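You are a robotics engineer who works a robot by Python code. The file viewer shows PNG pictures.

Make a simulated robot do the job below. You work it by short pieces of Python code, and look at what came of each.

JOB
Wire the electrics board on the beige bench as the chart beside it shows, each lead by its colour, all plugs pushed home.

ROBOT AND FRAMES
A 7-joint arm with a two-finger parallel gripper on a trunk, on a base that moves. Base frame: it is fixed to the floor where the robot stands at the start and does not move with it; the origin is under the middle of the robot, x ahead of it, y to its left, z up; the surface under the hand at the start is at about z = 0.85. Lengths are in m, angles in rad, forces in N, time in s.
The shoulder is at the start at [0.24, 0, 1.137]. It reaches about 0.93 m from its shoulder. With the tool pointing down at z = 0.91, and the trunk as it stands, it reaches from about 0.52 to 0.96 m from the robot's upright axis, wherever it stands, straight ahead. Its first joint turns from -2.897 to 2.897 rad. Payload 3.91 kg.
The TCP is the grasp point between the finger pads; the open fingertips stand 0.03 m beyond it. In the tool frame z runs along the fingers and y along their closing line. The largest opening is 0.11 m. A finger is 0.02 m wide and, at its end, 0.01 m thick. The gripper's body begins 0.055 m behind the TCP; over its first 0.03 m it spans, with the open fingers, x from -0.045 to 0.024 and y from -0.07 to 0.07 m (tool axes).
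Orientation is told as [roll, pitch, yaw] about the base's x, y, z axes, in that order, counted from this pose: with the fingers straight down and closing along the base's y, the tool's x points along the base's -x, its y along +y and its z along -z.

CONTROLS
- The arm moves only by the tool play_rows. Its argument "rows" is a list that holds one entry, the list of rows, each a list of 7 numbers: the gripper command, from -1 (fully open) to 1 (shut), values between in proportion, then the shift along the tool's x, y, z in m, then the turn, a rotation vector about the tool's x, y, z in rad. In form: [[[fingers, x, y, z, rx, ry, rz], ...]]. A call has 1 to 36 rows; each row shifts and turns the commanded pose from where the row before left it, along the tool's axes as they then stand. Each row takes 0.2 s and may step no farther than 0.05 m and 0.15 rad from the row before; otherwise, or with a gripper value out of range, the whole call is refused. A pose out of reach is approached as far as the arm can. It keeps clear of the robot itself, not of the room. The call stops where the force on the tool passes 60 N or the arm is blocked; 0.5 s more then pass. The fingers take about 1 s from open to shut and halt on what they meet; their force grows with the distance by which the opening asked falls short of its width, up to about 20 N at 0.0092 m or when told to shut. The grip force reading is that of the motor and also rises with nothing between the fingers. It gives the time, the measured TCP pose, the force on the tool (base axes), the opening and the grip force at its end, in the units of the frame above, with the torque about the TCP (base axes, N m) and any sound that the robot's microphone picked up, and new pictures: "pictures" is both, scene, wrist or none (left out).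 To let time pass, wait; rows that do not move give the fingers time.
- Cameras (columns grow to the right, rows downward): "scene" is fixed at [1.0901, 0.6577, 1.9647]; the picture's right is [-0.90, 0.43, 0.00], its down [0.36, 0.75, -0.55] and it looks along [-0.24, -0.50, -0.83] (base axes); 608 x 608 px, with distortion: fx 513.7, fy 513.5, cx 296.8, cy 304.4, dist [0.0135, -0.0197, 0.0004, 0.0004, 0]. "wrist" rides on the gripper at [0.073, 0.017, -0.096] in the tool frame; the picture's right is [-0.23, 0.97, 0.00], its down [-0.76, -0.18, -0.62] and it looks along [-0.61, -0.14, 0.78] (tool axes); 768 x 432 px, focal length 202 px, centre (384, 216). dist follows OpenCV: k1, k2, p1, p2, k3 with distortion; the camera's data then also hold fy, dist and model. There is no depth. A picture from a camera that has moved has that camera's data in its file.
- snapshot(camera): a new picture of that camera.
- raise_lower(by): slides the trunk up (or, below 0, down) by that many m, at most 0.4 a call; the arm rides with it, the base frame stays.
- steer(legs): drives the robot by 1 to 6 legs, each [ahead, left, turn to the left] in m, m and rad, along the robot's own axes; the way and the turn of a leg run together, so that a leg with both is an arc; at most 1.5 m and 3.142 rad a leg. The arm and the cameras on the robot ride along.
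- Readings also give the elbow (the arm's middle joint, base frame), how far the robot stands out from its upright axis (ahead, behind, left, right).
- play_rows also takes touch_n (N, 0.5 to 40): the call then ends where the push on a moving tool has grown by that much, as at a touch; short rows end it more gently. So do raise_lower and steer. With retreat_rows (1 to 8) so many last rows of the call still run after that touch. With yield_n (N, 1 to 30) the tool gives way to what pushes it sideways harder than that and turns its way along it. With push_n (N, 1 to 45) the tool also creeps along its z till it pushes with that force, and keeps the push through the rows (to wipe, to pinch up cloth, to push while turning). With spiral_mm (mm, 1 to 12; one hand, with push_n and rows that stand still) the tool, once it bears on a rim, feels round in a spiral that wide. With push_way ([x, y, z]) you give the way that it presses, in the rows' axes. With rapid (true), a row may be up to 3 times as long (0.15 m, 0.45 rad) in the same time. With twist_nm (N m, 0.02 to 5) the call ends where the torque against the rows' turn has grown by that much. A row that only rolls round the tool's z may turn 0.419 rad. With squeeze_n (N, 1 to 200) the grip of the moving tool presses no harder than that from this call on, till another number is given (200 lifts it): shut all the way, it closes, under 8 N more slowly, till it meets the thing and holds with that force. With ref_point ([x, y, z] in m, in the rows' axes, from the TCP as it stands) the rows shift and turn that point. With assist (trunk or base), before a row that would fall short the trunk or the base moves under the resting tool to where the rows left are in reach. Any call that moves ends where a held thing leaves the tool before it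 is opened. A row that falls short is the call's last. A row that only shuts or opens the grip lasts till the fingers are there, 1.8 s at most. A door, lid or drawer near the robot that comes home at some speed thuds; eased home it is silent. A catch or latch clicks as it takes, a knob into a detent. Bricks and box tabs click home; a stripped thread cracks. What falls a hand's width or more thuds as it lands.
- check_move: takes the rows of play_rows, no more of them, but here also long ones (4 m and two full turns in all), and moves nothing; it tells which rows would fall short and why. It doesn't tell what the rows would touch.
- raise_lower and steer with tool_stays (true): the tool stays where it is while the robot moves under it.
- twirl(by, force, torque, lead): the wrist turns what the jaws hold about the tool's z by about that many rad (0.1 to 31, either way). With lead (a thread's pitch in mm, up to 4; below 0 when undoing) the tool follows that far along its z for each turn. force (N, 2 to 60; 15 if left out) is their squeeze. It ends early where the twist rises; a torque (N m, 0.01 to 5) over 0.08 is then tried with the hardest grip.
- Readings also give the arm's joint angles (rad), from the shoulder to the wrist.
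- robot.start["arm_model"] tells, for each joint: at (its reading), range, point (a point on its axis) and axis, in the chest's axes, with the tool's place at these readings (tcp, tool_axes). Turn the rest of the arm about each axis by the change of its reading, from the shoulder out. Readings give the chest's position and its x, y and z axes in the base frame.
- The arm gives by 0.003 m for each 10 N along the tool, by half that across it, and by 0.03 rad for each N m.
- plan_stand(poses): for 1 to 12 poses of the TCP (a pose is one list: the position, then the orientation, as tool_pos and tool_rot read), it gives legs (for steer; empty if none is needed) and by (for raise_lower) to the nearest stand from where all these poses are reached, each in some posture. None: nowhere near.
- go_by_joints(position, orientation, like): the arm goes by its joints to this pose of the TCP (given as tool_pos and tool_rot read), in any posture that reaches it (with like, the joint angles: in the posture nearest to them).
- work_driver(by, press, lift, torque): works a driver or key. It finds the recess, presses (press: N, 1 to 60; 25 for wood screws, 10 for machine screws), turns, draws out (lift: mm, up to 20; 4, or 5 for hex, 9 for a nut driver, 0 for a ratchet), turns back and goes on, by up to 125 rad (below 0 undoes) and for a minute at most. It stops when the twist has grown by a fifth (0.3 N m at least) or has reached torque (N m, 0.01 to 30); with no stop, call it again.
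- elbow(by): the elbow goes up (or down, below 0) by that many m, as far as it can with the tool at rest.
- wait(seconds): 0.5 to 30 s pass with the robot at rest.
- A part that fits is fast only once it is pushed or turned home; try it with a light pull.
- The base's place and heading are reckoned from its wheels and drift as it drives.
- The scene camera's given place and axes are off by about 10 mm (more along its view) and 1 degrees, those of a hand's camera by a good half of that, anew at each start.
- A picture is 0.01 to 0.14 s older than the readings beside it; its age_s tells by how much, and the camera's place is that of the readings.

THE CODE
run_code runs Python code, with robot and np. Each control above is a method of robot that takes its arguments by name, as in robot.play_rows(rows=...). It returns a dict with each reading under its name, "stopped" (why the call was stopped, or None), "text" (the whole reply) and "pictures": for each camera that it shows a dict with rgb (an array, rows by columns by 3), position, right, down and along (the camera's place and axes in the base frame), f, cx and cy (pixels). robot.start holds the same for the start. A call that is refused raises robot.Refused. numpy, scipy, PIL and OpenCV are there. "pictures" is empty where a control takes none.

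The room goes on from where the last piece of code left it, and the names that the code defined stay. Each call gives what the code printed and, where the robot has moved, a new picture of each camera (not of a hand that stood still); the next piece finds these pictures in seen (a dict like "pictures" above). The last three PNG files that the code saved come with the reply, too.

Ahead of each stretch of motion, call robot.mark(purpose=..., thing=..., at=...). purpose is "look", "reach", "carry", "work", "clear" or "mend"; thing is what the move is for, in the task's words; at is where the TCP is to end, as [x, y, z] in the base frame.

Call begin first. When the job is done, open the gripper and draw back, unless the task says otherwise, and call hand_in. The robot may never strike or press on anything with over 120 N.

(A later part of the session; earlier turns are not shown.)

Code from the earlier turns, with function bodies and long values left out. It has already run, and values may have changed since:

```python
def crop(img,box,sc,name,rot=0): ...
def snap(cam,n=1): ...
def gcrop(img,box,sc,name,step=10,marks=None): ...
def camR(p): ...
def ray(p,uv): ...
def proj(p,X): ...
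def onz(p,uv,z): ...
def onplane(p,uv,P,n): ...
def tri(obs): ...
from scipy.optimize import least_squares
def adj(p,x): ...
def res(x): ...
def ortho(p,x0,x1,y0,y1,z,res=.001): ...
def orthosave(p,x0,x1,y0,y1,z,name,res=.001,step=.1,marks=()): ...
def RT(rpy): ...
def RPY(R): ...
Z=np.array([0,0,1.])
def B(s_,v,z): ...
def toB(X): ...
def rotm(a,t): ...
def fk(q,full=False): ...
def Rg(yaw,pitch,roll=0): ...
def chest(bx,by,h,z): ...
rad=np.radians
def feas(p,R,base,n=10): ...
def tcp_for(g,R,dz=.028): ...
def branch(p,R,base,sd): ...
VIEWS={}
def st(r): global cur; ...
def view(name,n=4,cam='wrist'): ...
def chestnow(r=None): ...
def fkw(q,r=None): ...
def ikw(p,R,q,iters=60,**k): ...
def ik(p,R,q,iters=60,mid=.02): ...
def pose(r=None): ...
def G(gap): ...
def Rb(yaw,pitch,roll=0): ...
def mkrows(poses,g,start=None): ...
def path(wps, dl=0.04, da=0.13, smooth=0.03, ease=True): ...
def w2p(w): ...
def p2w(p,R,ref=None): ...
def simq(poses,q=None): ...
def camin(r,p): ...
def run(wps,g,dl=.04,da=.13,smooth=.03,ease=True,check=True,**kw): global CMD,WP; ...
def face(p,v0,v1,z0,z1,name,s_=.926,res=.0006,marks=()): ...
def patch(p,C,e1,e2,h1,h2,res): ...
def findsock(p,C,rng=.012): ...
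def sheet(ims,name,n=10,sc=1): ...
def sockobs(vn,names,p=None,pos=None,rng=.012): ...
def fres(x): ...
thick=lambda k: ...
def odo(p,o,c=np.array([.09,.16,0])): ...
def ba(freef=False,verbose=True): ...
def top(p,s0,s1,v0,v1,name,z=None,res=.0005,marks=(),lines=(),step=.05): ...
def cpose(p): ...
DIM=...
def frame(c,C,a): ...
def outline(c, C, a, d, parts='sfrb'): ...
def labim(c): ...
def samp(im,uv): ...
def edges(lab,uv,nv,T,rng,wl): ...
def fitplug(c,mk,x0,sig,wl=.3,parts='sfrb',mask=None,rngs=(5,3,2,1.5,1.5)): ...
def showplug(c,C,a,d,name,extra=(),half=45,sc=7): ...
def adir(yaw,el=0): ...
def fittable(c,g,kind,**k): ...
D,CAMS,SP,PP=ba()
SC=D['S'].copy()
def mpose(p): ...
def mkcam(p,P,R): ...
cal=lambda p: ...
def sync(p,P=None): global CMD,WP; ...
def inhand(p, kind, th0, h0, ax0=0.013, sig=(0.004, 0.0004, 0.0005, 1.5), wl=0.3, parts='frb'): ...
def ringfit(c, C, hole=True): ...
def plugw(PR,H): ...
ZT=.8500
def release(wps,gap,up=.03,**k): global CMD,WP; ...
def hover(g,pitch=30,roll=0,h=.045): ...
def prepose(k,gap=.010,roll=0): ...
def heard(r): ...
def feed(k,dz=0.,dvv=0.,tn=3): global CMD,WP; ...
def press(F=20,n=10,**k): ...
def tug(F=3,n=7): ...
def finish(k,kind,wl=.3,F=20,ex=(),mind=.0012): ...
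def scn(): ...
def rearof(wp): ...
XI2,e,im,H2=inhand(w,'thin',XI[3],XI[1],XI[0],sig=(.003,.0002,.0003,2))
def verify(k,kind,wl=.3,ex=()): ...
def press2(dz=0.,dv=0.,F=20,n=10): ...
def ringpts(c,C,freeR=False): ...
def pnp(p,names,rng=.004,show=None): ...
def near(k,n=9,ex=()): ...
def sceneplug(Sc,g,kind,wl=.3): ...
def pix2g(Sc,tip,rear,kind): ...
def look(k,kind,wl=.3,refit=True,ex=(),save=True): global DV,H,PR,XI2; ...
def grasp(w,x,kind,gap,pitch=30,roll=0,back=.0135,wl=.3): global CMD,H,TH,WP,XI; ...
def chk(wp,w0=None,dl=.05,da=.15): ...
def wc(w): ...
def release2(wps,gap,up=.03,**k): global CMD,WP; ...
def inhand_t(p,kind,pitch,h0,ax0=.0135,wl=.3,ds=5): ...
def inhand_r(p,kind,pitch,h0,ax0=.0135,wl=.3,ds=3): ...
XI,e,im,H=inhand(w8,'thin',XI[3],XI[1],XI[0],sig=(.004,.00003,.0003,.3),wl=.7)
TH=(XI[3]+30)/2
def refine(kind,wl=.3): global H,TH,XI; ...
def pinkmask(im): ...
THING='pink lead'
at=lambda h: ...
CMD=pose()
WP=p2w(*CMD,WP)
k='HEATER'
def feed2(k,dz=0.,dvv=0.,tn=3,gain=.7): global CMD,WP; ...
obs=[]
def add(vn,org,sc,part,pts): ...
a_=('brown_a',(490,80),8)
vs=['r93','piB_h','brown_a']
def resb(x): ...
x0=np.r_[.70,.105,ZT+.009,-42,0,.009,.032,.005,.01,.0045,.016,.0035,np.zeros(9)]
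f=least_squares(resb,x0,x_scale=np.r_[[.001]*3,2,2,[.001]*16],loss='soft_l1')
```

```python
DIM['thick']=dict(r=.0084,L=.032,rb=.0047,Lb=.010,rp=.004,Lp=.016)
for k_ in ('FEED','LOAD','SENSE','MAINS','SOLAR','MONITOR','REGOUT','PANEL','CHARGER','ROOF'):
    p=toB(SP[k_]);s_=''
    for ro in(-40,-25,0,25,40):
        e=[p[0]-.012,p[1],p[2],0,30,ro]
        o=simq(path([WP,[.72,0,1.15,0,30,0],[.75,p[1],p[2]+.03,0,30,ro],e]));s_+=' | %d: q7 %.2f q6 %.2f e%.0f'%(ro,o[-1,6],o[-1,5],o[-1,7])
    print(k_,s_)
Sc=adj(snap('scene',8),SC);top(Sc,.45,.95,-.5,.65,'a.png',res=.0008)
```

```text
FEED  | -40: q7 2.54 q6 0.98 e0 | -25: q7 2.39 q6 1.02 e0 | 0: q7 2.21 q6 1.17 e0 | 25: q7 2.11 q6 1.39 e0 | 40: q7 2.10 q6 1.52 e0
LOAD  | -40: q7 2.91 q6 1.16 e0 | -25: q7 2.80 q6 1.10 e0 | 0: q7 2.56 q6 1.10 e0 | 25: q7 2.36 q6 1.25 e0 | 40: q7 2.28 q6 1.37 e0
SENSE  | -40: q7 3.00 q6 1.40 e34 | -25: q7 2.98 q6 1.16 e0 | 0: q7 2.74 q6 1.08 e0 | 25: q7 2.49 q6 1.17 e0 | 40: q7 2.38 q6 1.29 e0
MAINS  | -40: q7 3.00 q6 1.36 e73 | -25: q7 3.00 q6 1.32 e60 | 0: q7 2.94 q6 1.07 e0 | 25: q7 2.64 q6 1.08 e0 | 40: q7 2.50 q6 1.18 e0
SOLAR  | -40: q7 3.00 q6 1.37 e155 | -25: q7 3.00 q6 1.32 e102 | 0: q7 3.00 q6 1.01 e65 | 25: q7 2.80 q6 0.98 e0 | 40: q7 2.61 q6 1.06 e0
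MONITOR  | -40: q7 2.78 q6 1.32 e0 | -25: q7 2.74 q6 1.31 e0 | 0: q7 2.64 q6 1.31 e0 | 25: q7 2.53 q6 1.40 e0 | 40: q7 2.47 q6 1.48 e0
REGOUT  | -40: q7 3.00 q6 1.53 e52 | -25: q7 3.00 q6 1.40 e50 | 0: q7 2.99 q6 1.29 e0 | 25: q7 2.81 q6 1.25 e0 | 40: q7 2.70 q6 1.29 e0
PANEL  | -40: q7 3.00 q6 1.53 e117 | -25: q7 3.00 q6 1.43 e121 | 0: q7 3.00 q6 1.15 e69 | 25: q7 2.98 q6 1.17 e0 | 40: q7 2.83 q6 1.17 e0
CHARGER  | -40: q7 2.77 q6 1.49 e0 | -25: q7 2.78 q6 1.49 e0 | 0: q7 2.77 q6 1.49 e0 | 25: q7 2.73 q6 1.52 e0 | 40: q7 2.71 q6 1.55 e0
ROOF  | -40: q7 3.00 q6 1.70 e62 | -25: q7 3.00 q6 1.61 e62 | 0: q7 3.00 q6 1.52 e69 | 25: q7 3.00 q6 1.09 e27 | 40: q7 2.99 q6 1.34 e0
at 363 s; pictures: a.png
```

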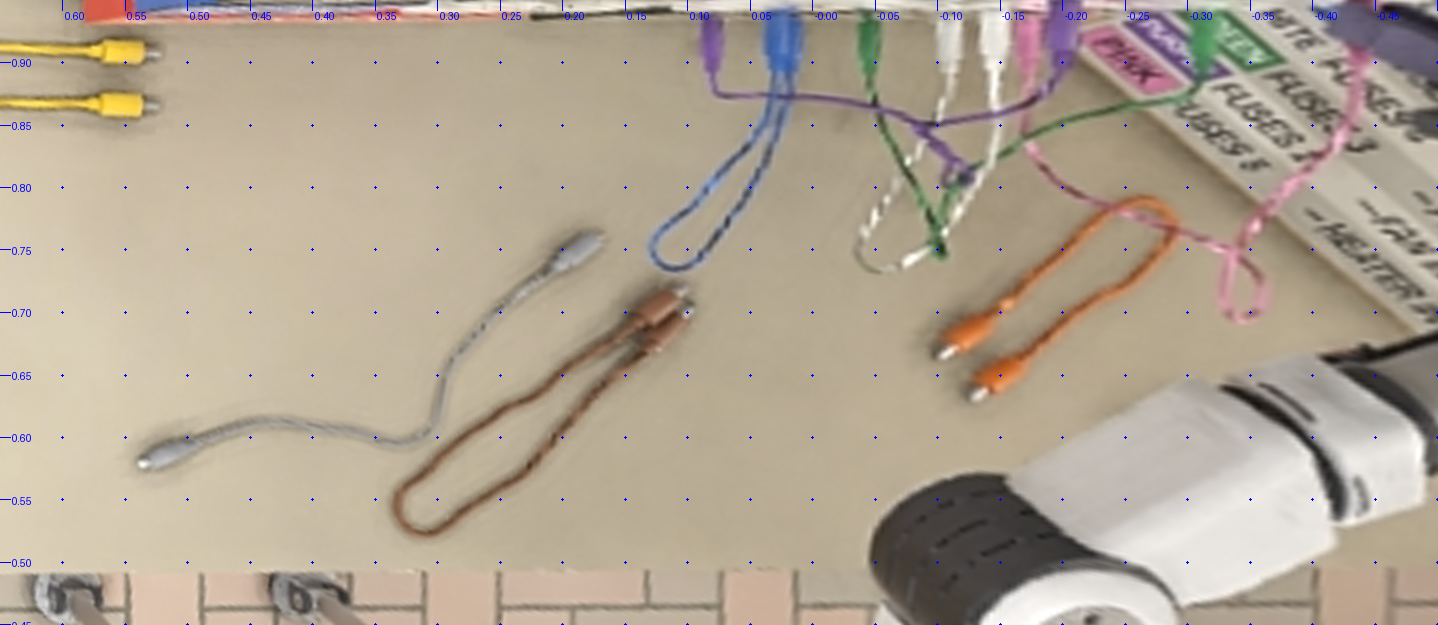

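```python
THING='red lead'
g=(.612,-.262,106);hv=hover(g,27,0,.05)
mid=[[.82,-.07,1.225,0,27,0],[.68,-.16,1.18,45,22,0],[.62,-.26,1.0,95,25,0]]
o=simq(path([WP]+mid+[hv]));print(o[:,7].max(),o[::3].round(2),o[-1].round(2));chk(mid+[hv])
gl=list(hv);gl[2]=ZT+.006;print(simq([w2p(gl)],o[-1,:7]).round(2))
```

```text
5.062327193330914e-13 [[-0.26  1.91  1.33  1.31  1.72  1.65  2.09  0.    0.62  0.23  1.26]
 [-0.28  2.01  1.24  1.5   1.6   1.8   1.83  0.    0.6   0.24  1.3 ]
 [-0.12  2.06  1.34  1.51  1.5   1.94  1.32  0.    0.6   0.18  1.31]
 [ 0.06  2.09  1.45  1.46  1.35  2.    0.82  0.    0.6   0.13  1.32]
 [ 0.24  2.01  1.63  1.37  1.28  1.98  0.4   0.    0.6   0.07  1.29]
 [ 0.4   1.9   1.77  1.21  1.21  1.93  0.03  0.    0.59  0.02  1.25]
 [ 0.51  1.73  1.88  1.04  1.19  1.85 -0.17  0.    0.58 -0.02  1.18]] [ 0.53  1.7   1.9   1.    1.2   1.83 -0.19  0.    0.58 -0.03  1.17]
17 every row is in reach
[[ 0.54  1.63  1.93  0.97  1.23  1.78 -0.18  0.    0.58 -0.03  1.15]]
at 363 s; pictures: scene, wrist
```

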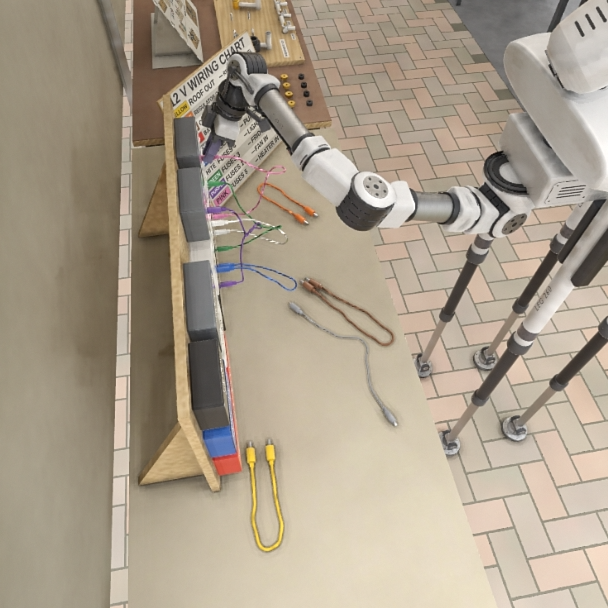

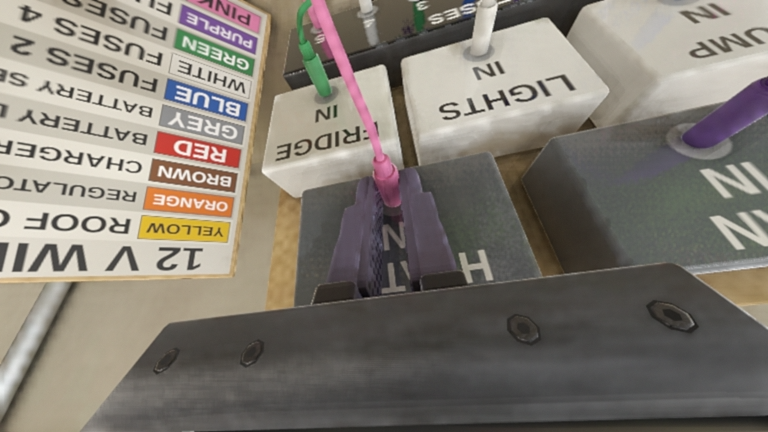

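```python
robot.mark(purpose='reach',thing=THING,at=list(w2p(hv)[0]))
r=release(mid+[hv],.030,up=.03,smooth=.03)
w=view('rdB_h',6);top(cal(w),.54,.68,-.36,-.22,'b.png',res=.0002,step=.01,z=ZT+.0084)
x,e,im=fittable(cal(w),g,'thick');print(x,e);sheet([im],'a.png')
```

```text
t 367.6 stop None | tcpB [ 0.6167 -0.2903  0.9251] F [-0.6, -0.3, -0.6] gap 0.0301 0.1 | q [0.525, 1.716, 1.932, 1.016, 1.154, 1.812, -0.19] elbowB [ 0.58 -0.03  1.18]
err mm [-3.5  0.3  0.2]
[  0.6114  -0.2609 107.8829] 0.5598716909739009
at 368 s; pictures: scene, wrist, b.png, a.png
```

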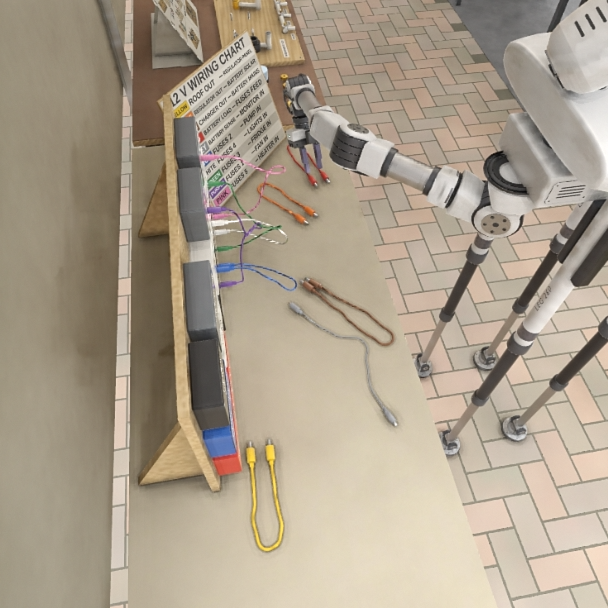

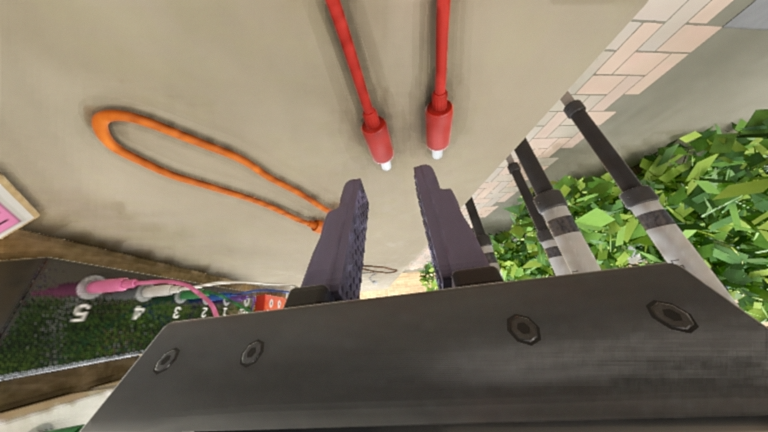

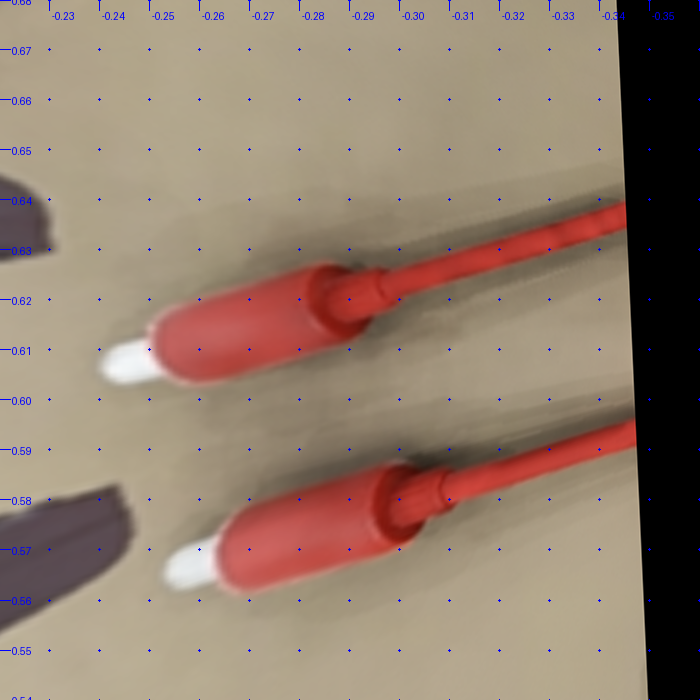

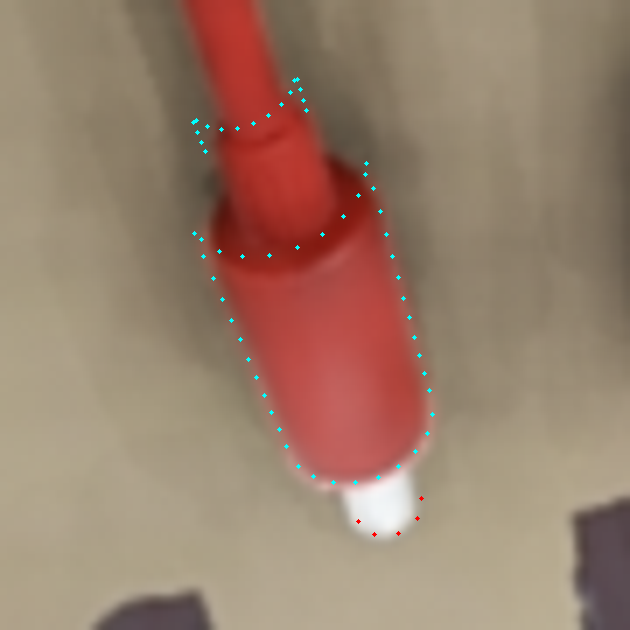

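```python
c=cal(w);ims=[]
for g0 in ((.6114,-.2600,107),(.570,-.273,107)):
    mk=lambda x:(B(x[0],x[1],ZT+x[3]),adir(x[2]),dict(r=x[3],L=x[4],rb=x[5],Lb=x[6],rp=.004,Lp=.016))
    y,e=fitplug(c,mk,[*g0,.008,.030,.004,.0095],np.array([.004,.004,8,.001,.002,.001,.002]),rngs=(3,2,1.5,1.5));print(y[:3],(y[3:]*1000).round(2),e);ims.append(showplug(c,*mk(y),None))
sheet(ims,'a.png')
```

```text
[  0.6115  -0.2604 106.6979] [ 8.17 30.01  4.27  9.54] 0.1443441992935813
[  0.5712  -0.2723 106.557 ] [ 8.15 30.28  4.25  9.53] 0.2874508629888965
at 368 s; pictures: a.png
```

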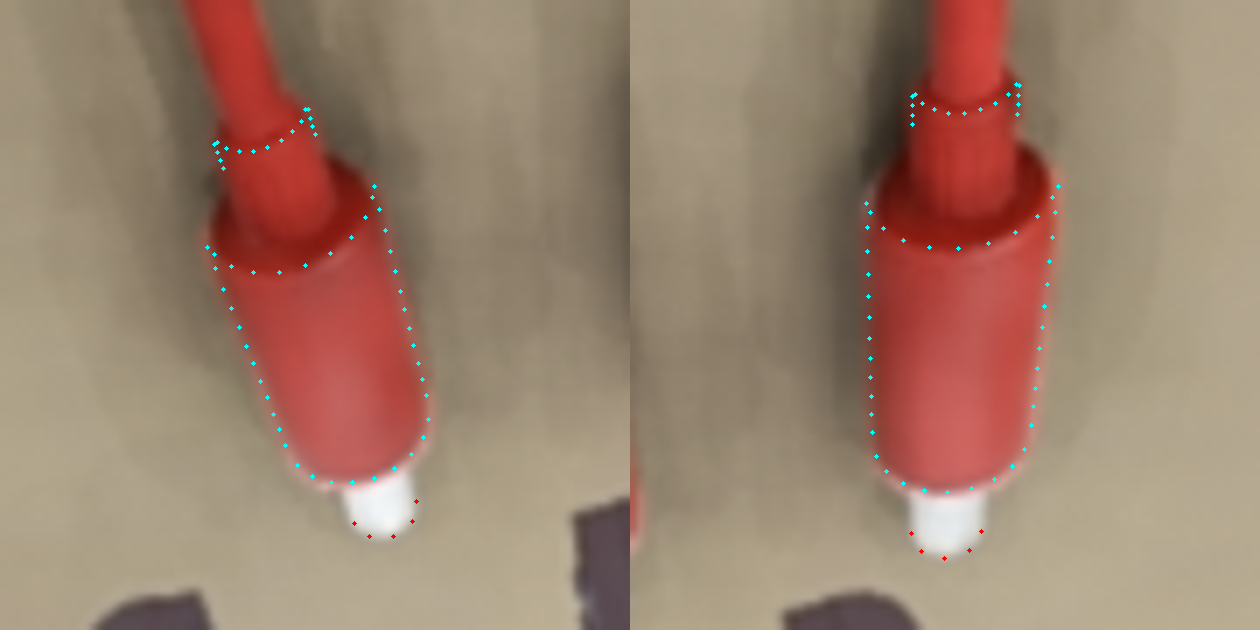

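```python
DIM['thick']=dict(r=.0082,L=.0305,rb=.0043,Lb=.0096,rp=.004,Lp=.016)
x,e,im=fittable(cal(w),g,'thick');print(x,e)
w=grasp(w,x,'thick',.030,pitch=27,back=.014)
refine('thick')
```

```text
[  0.6115  -0.2601 106.5635] 0.20082301035261355
t 371.5 stop stopped in row 17: the force on the tool changed by as much as was asked; the commanded pose now lies on the row's line, as far along as the tool got | tcpB [ 0.6197 -0.2846  0.8808] F [-0.5, 1.1, 0.1] gap 0.0301 0.1 | q [0.527, 1.656, 1.962, 1.011, 1.19, 1.756, -0.192] elbowB [ 0.58 -0.03  1.15]
tip height 0.0059 expected 0.0061
t 372.3 stop None | tcpB [ 0.6197 -0.2846  0.8808] F [0.5, -0.7, 0.0] gap 0.0153 20.0 | q [0.527, 1.656, 1.962, 1.011, 1.19, 1.756, -0.192] elbowB [ 0.58 -0.03  1.15]
inhand [ 0.014   0.0022 -0.0001 26.9642] 0.35 WP [  0.6173  -0.2731   0.8559 106.3161  27.0211  -0.0414]
rest-fit [ 0.0139  0.0023 -0.0001 26.7928] 0.37
XI [ 0.014   0.0022 -0.0001 26.8693] TH 26.919895028909405
at 372 s; pictures: scene, wrist, a.png
```

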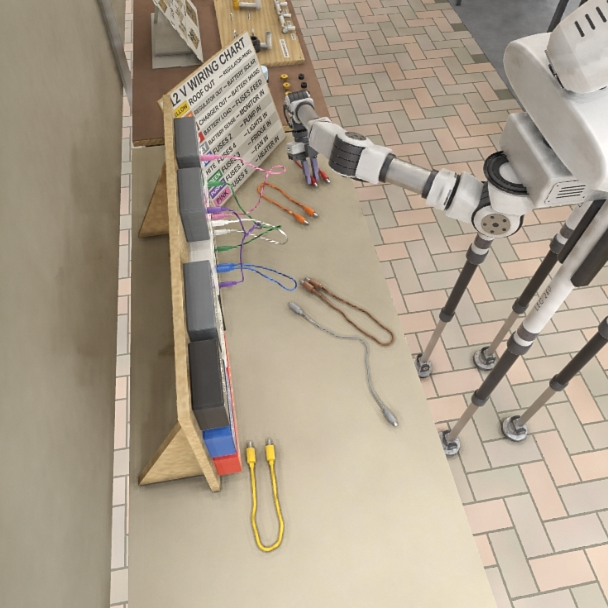

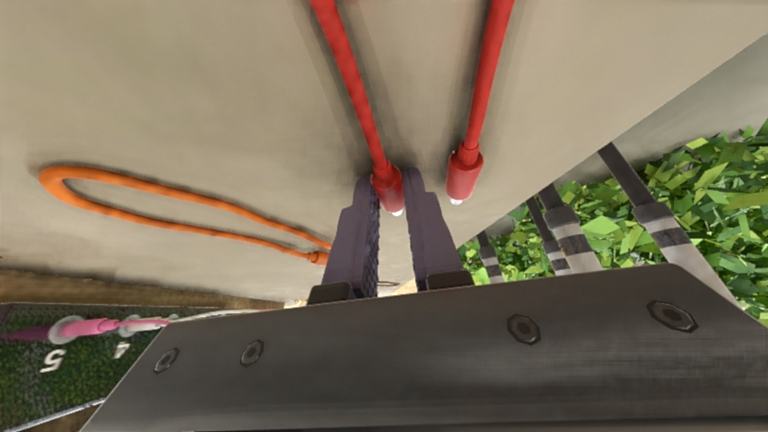

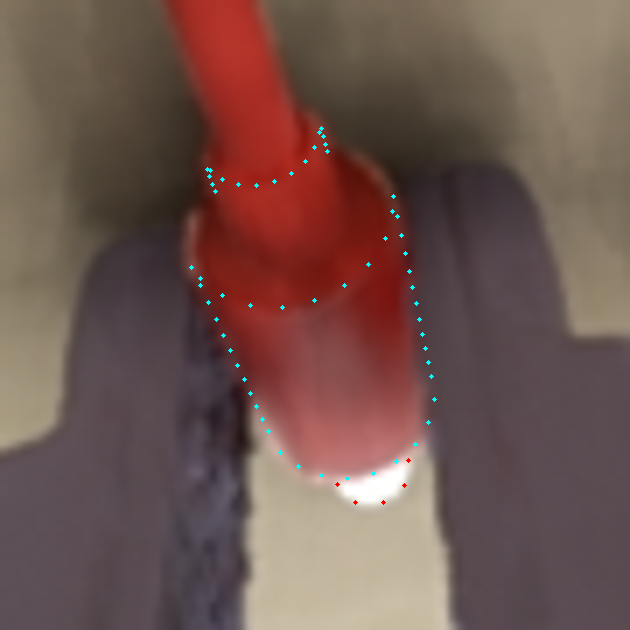

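```python
k='FEED';RO=-25;pre=prepose(k,roll=RO);print(pre)
wp=[[.612,-.275,ZT+.08,104,28,0],[.60,-.26,1.08,80,34,0],[.61,-.20,1.22,45,42,0],[.63,-.10,1.26,20,44,0]]
o=simq(path([WP]+wp));print(o[:,7].max(),o[:,1].max(),o[:,3].max(),o[:,5].max());chk(wp)
```

```text
[np.float64(0.8903227695750306), np.float64(0.1987658797822228), np.float64(0.9072517759323595), 0, np.float64(26.919895028909405), -25]
101.19772859926812 2.16421 1.9395323183375097 2.00713
13 would fall short: row 6, 7, 8, 9, 10, 11, 12, 13 (row 6: joint 2, 6 at its end (1 is at the shoulder); short by 0.004 m and 0.017 rad; another posture of the arm reaches the last pose; with assist the robot looks for a place from which the rows are in reach)
at 372 s; pictures: scene, wrist
```

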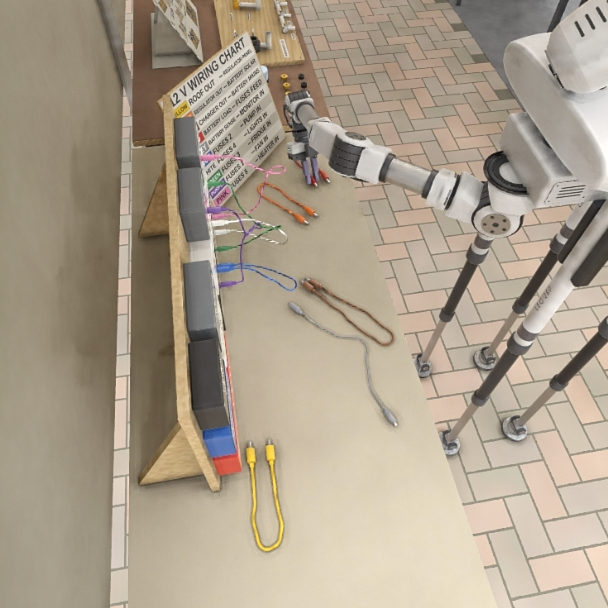

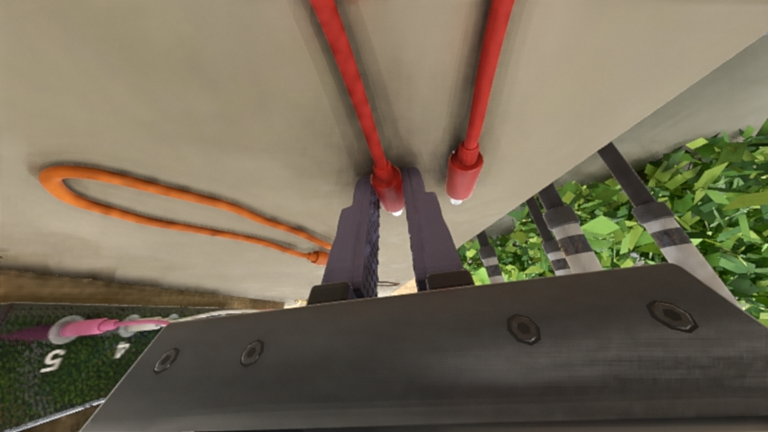

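```python
wp=[[.612,-.275,ZT+.07,102,27,0],[.615,-.27,1.04,60,28,0],[.63,-.25,1.16,10,34,0],[.65,-.19,1.245,-20,42,0]]
o=simq(path([WP]+wp));print(o[:,7].max(),o[:,1].max(),o[:,3].max(),o[:,5].max())
if o[:,7].max()<1:
    robot.mark(purpose='carry',thing=THING,at=list(w2p(pre)[0]))
    r=run(wp,1,dl=.03,da=.13,smooth=.025)
    Sc=adj(snap('scene',1),SC);gcrop(Sc['rgb'],(250,60,420,240),6,'a.png',10)
```

```text
4.0935952319739145e-13 2.1441373194411164 1.8997049728019708 1.9058918179193347
t 376.8 stop None | tcpB [ 0.6318 -0.1851  1.2657] F [0.5, 0.0, -0.7] gap 0.0153 20.1 | q [-0.141, 2.037, 1.096, 1.897, 1.714, 1.778, 1.71] elbowB [0.6  0.19 1.31]
err mm [-0.6 -1.5 -0.1] mrad [ 1. -0.  6.]
at 377 s; pictures: scene, wrist, a.png
```

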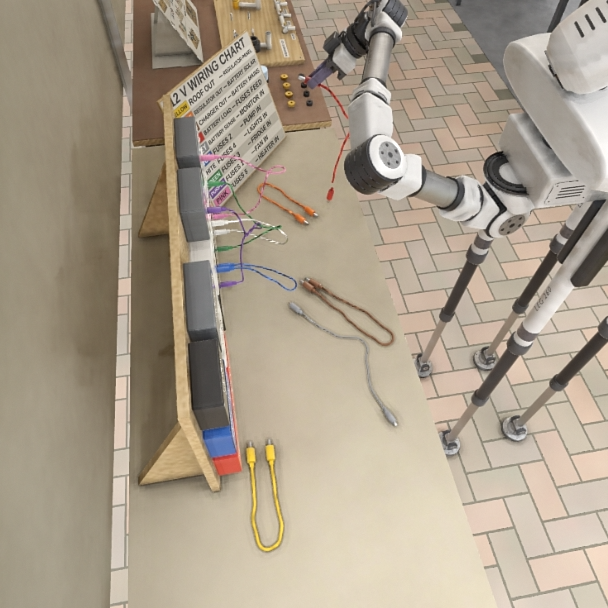

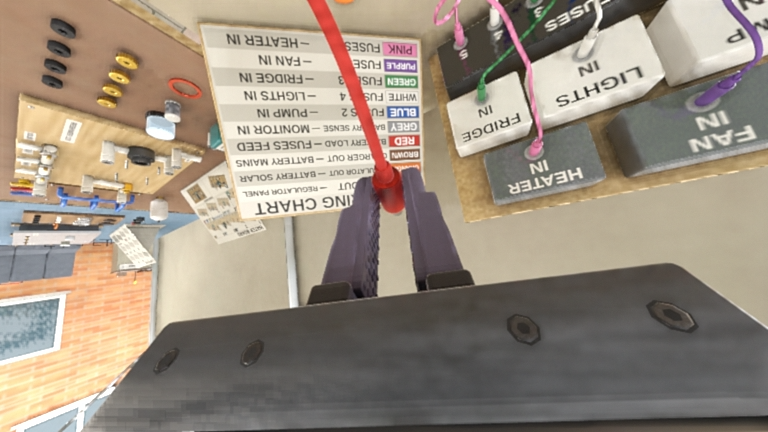

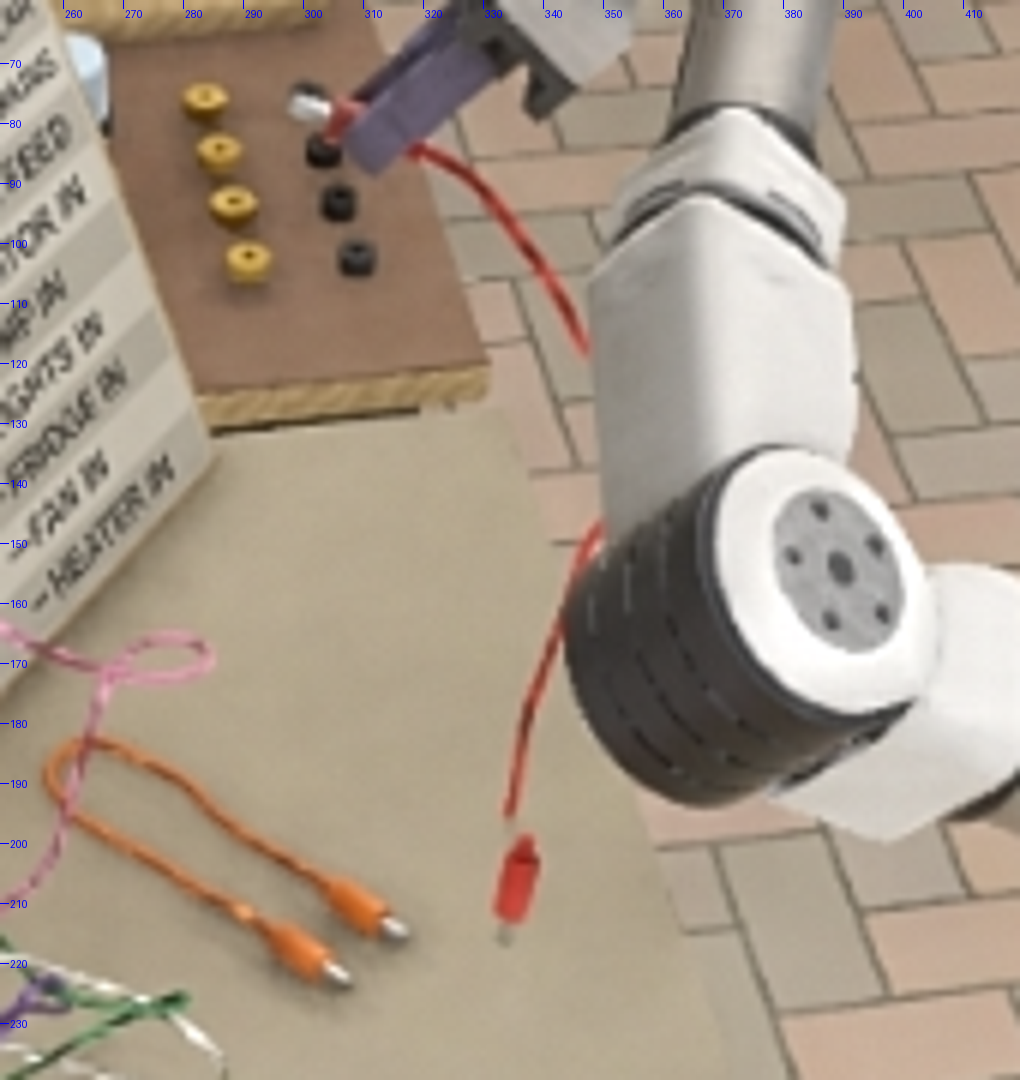

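```python
wp=[[.665,-.05,1.285,-15,44,0],[.70,.22,1.29,0,44,0],[.765,.41,1.275,8,42,0],[.79,.42,1.23,8,38,0],[.82,.34,1.11,5,32,-8],[.835,.255,.98,0,TH,-20],[.845,.21,.92,0,TH,RO],[.86,pre[1],pre[2],0,TH,RO]]
o=simq(path([WP]+wp));print(o[:,7].max(),o[:,1].max(),o[:,3].max(),o[:,5].max(),o[:,6].max())
if o[:,7].max()<1:
    r=run(wp[:4],1,dl=.032,da=.13,smooth=.035)
    Sc=adj(snap('scene',1),SC);top(Sc,.45,.95,0,.75,'a.png',res=.0007)
```

```text
5.247559494711974e-13 2.0306162921138906 2.1581631776286043 1.8336565691335005 2.577816852242358
t 384.8 stop None | tcpB [0.7695 0.4178 1.2522] F [0.0, -0.3, -0.2] gap 0.0153 19.8 | q [-1.37, 1.662, 0.887, 1.801, 1.691, 1.656, 2.588] elbowB [0.39 0.52 1.2 ]
err mm [-3.4  0.2  0.1] mrad [-0. -3.  0.]
at 385 s; pictures: scene, wrist, a.png
```

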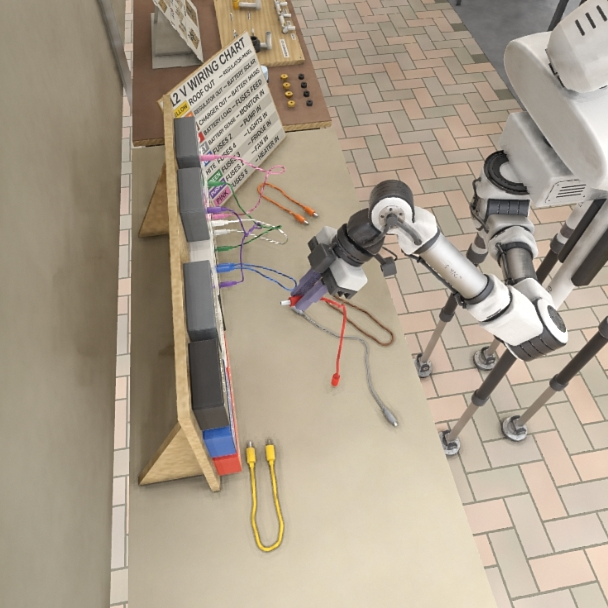

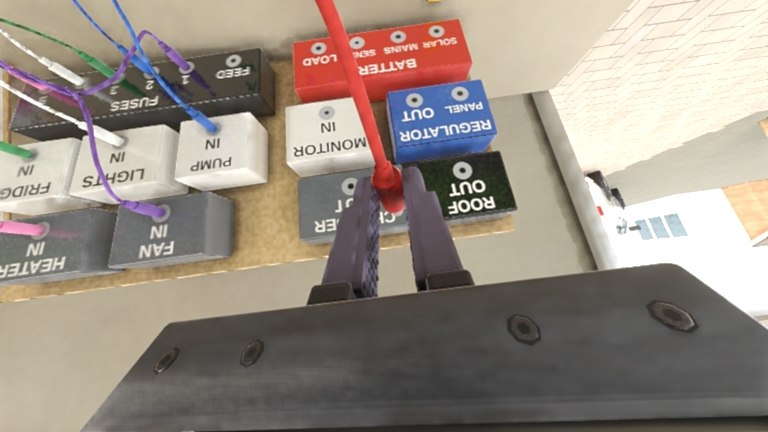

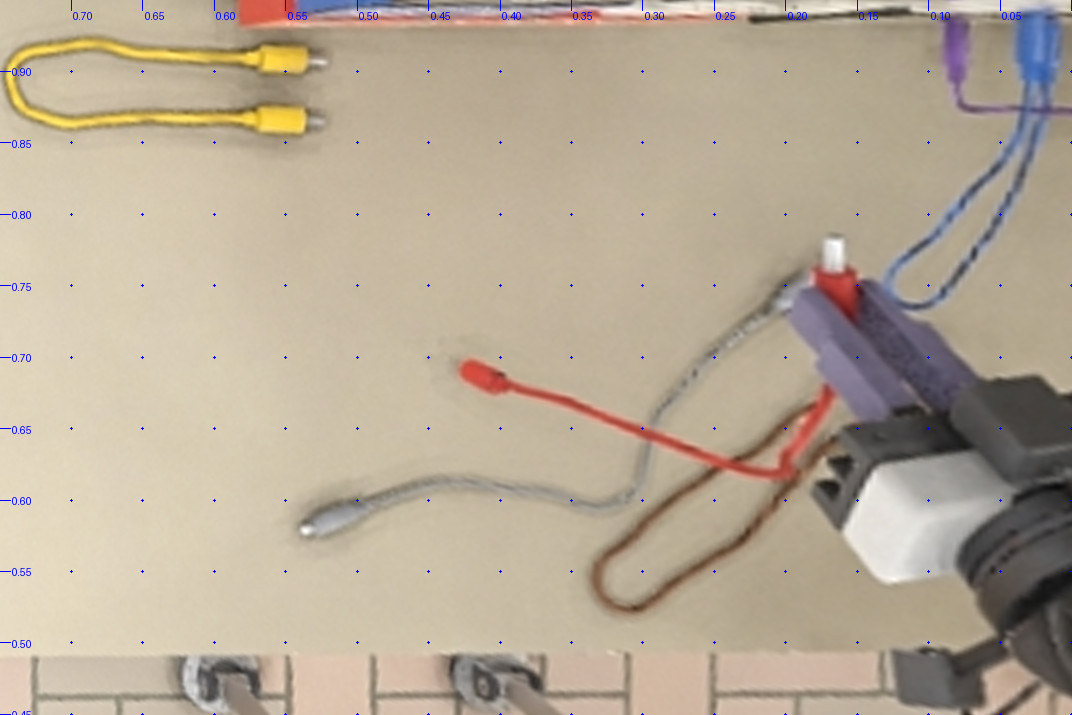

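```python
r=run(wp[4:],1,dl=.028,da=.12,smooth=.02)
w=look(k,'thick')
pre=prepose(k,roll=RO)
if not r['stopped']:
    r=run([pre],1,dl=.012,smooth=0,touch_n=5)
    w=look(k,'thick')
```

```text
t 389.5 stop None | tcpB [0.8443 0.2078 0.9291] F [-0.4, 0.9, -0.4] gap 0.0153 19.9 | q [-1.141, 1.117, 1.335, 1.894, 1.916, 1.288, 2.396] elbowB [0.46 0.46 0.98]
err mm [-3.  -1.5 -0.8] mrad [ 1. -1.  2.]
pnp d mm [ 0.3 -0.1  0.4] mrad [-1.2  1.2 -1.2] {'FEED': (43, 0.2), 'F1': (32, 0.4), 'F2': (29, 0.2), 'LOAD': (14, 0.1), 'F3': (41, 0.3), 'LIGHTS': (24, 0.3)}
inhand change [ 0.7 -0.  -0.  -3.4] 0.5 | tip-socket mm [-42.1  -0.9   0.9] shoulder [-58.1  -1.3   0.1] axis [0.9982 0.0265 0.0533]
t 391.3 stop None | tcpB [0.8758 0.2111 0.929 ] F [-0.3, -0.5, -1.2] gap 0.0153 19.5 | q [-1.068, 1.145, 1.314, 1.773, 1.894, 1.26, 2.442] elbowB [0.48 0.46 0.99]
err mm [-1.3  2.5  0.8] mrad [ 1. -1.  1.]
pnp d mm [ 0.4 -1.1  0. ] mrad [-1.2  1.7 -1.8] {'FEED': (33, 0.3), 'F1': (45, 0.3), 'F2': (45, 0.2), 'LOAD': (23, 0.1), 'F3': (26, 0.3), 'LIGHTS': (34, 0.3)}
inhand change [ 0.6 -0.  -0.1 -1.9] 0.34 | tip-socket mm [-9.9  1.1 -0.6] shoulder [-25.9   0.8  -1.1] axis [0.9995 0.0151 0.029 ]
at 391 s; pictures: scene, wrist, a.png
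```

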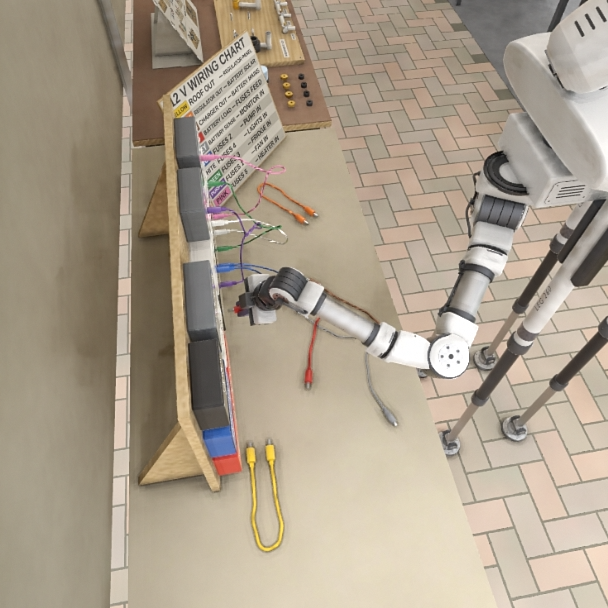

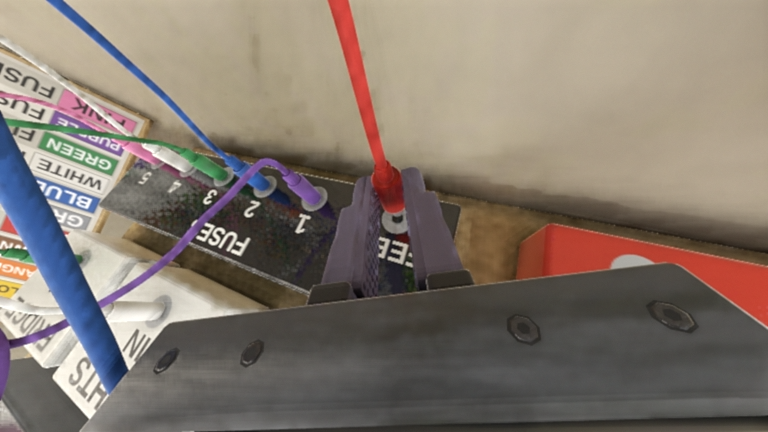

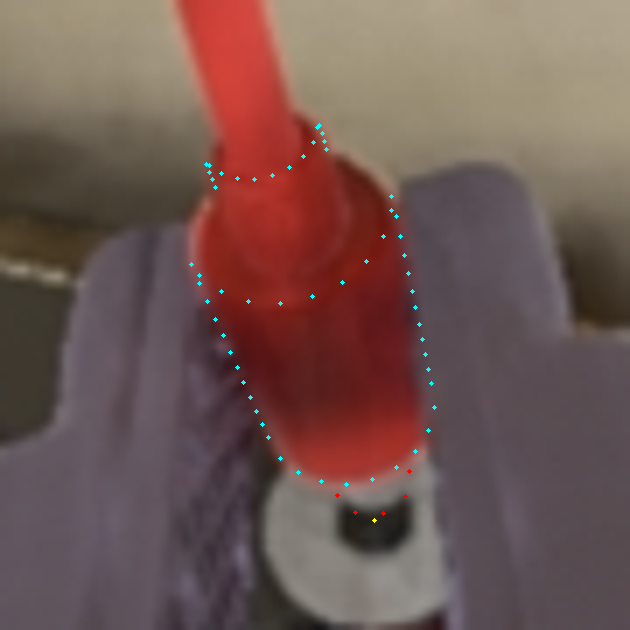

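```python
r=feed2(k,dz=-.0001)
w=look(k,'thick')
```

```text
t 394.5 stop stopped in row 13: the force on the tool changed by as much as was asked; the commanded pose now lies on the row's line, as far along as the tool got | tcpB [0.8909 0.2087 0.9305] F [0.4, -0.8, -2.8] gap 0.0152 20.2 | q [-1.023, 1.171, 1.3, 1.703, 1.864, 1.264, 2.468] elbowB [0.49 0.45 1.01]
pnp d mm [-0.   0.3  0.3] mrad [-0.1  0.4  0.4] {'FEED': (28, 0.3), 'F1': (48, 0.3), 'F2': (47, 0.3), 'LOAD': (27, 0.1), 'LIGHTS': (35, 0.3)}
inhand change [ 1.   0.  -0.  -1.3] 0.35 | tip-socket mm [ 4.7 -0.2  0.1] shoulder [-11.3  -0.2   0.1] axis [1.     0.0024 0.0012]
at 395 s; pictures: scene, wrist, a.png
```

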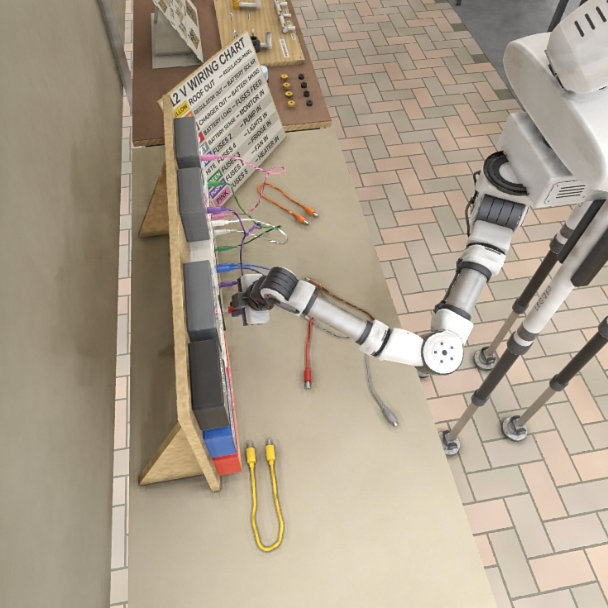

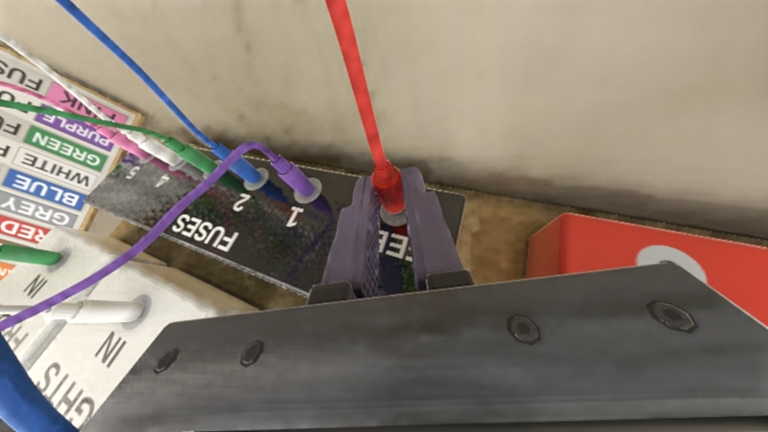

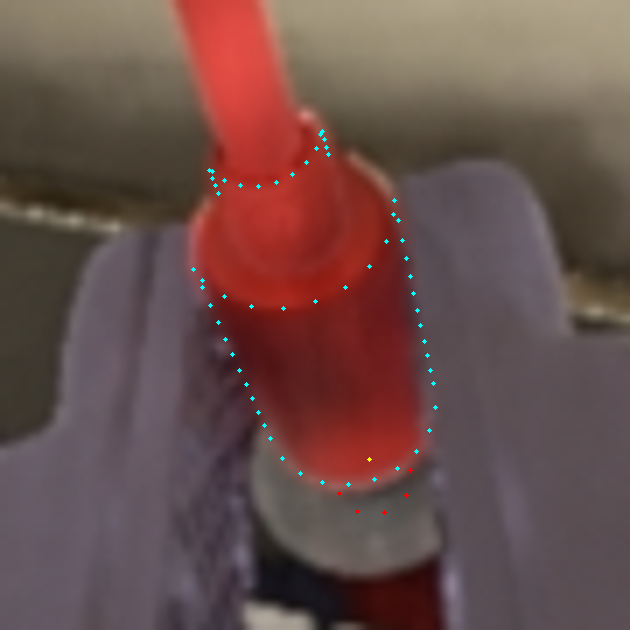

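```python
ok=finish(k,'thick',mind=.001)
```

```text
pnp d mm [-0.   0.3  0.3] mrad [-0.   0.3  0.4] {'FEED': (27, 0.3), 'F1': (48, 0.3), 'F2': (47, 0.3), 'LOAD': (27, 0.1), 'LIGHTS': (35, 0.3)}
inhand change [ 1.   0.   0.  -1.3] 0.36 | tip-socket mm [ 4.7 -0.2  0.1] shoulder [-11.3  -0.2   0.1] axis [1.     0.0023 0.0009]
t 396.8 stop None | tcpB [0.903  0.2092 0.9317] F [-17.8, 5.6, -3.7] gap 0.0152 19.8 | q [-0.984, 1.189, 1.292, 1.641, 1.841, 1.267, 2.494] elbowB [0.51 0.44 1.01]
  press: F [-18.6   0.6  -3.7] heard snap []
pnp d mm [ 0.4  0.6 -0.3] mrad [-1.4 -0.2 -1. ] {'F1': (54, 0.3), 'F2': (49, 0.2), 'LOAD': (31, 0.1), 'F3': (28, 0.3), 'LIGHTS': (37, 0.3)}
inhand change [ 0.9  0.   0.  -1.2] 0.34 | tip-socket mm [16.  -0.1 -0.1] shoulder [ 0.  -0.   0.2] axis [ 0.9998 -0.006  -0.0164]
t 398.5 stop None | tcpB [0.9032 0.2104 0.9315] F [2.4, -0.3, -2.9] gap 0.0152 19.9 | q [-0.998, 1.182, 1.297, 1.663, 1.857, 1.251, 2.482] elbowB [0.5  0.44 1.01]
  pull: F [ 2.4  0.4 -2.9] heard None
pnp d mm [-0.2 -0.8 -0.8] mrad [-0.4  0.5 -1.5] {'F1': (51, 0.3), 'F2': (48, 0.2), 'LOAD': (31, 0.1), 'F3': (19, 0.4), 'LIGHTS': (35, 0.3)}
inhand change [ 0.9  0.   0.  -1.2] 0.39 | tip-socket mm [15.5 -0.1 -0. ] shoulder [-0.5 -0.1 -0. ] axis [1.     0.0009 0.0026]
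FEED HOLDS
at 399 s; pictures: scene, wrist, a.png
```

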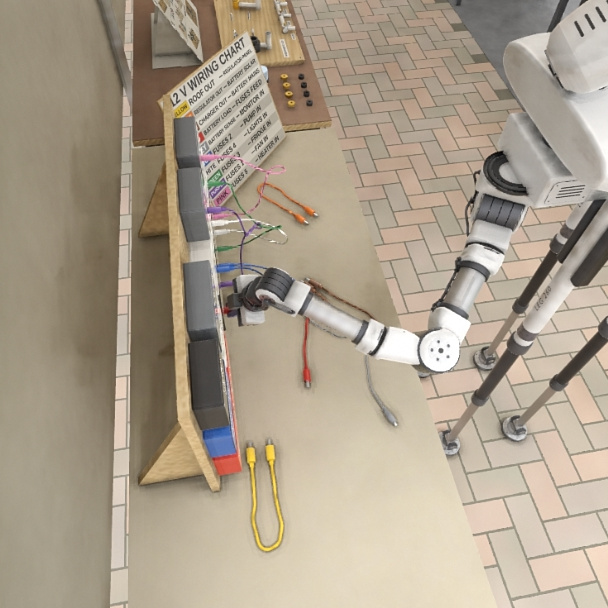

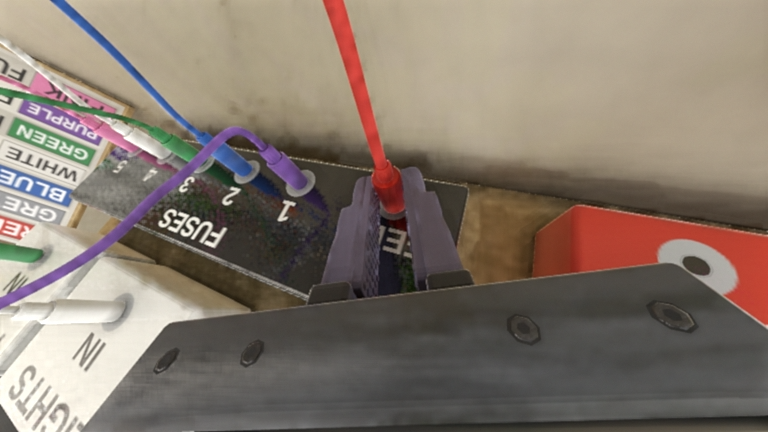

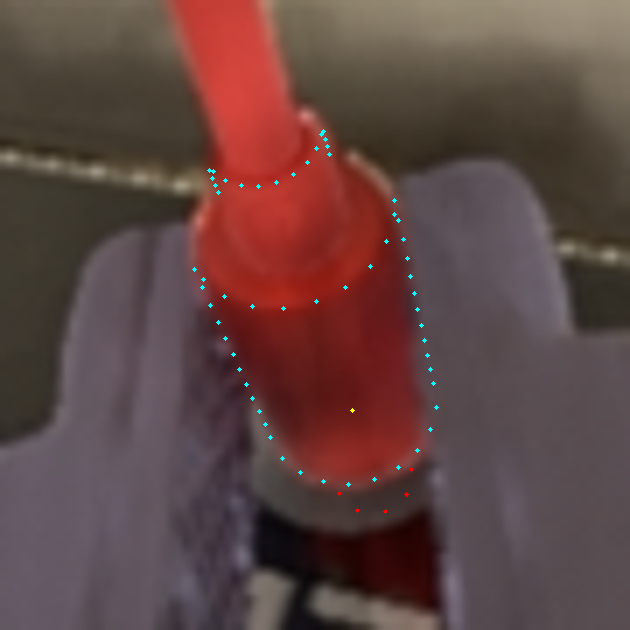

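```python
Sc=adj(snap('scene',8),SC);gcrop(Sc['rgb'],(285,350,335,400),12,'b.png',5)
g=pix2g(Sc,(307.6,388.5),(307.6,368),'thick');print(g)
hv=hover(g,30,0,.05)
mid=[[.83,.26,.975,5,26,-18],[.775,.36,.95,55,28,0]]
o=simq(path([WP]+mid+[hv]));print(o[:,7].max(),o[-1].round(2))
robot.mark(purpose='reach',thing=THING,at=list(w2p(hv)[0]))
r=release(mid+[hv],.030,up=.03,smooth=.025)
w=view('rdA_h',6);x,e,im=fittable(cal(w),g,'thick');print(x,e);sheet([im],'a.png')
```

```text
(np.float64(0.7555850016425621), np.float64(0.4032313041054242), np.float64(79.69749774867192))
3.9722830962368066e-13 [-1.18  1.63  1.7   1.98  2.    1.73  0.96  0.    0.46  0.5   1.15]
t 402.5 stop None | tcpB [0.7478 0.3732 0.9251] F [0.4, -0.1, 0.0] gap 0.0297 0.0 | q [-1.19, 1.623, 1.707, 1.981, 2.004, 1.733, 0.963] elbowB [0.46 0.5  1.16]
err mm [-2.3  0.5  0.9]
[ 0.7561  0.3971 85.1108] 0.24346539165850367
at 403 s; pictures: scene, wrist, b.png, a.png
```

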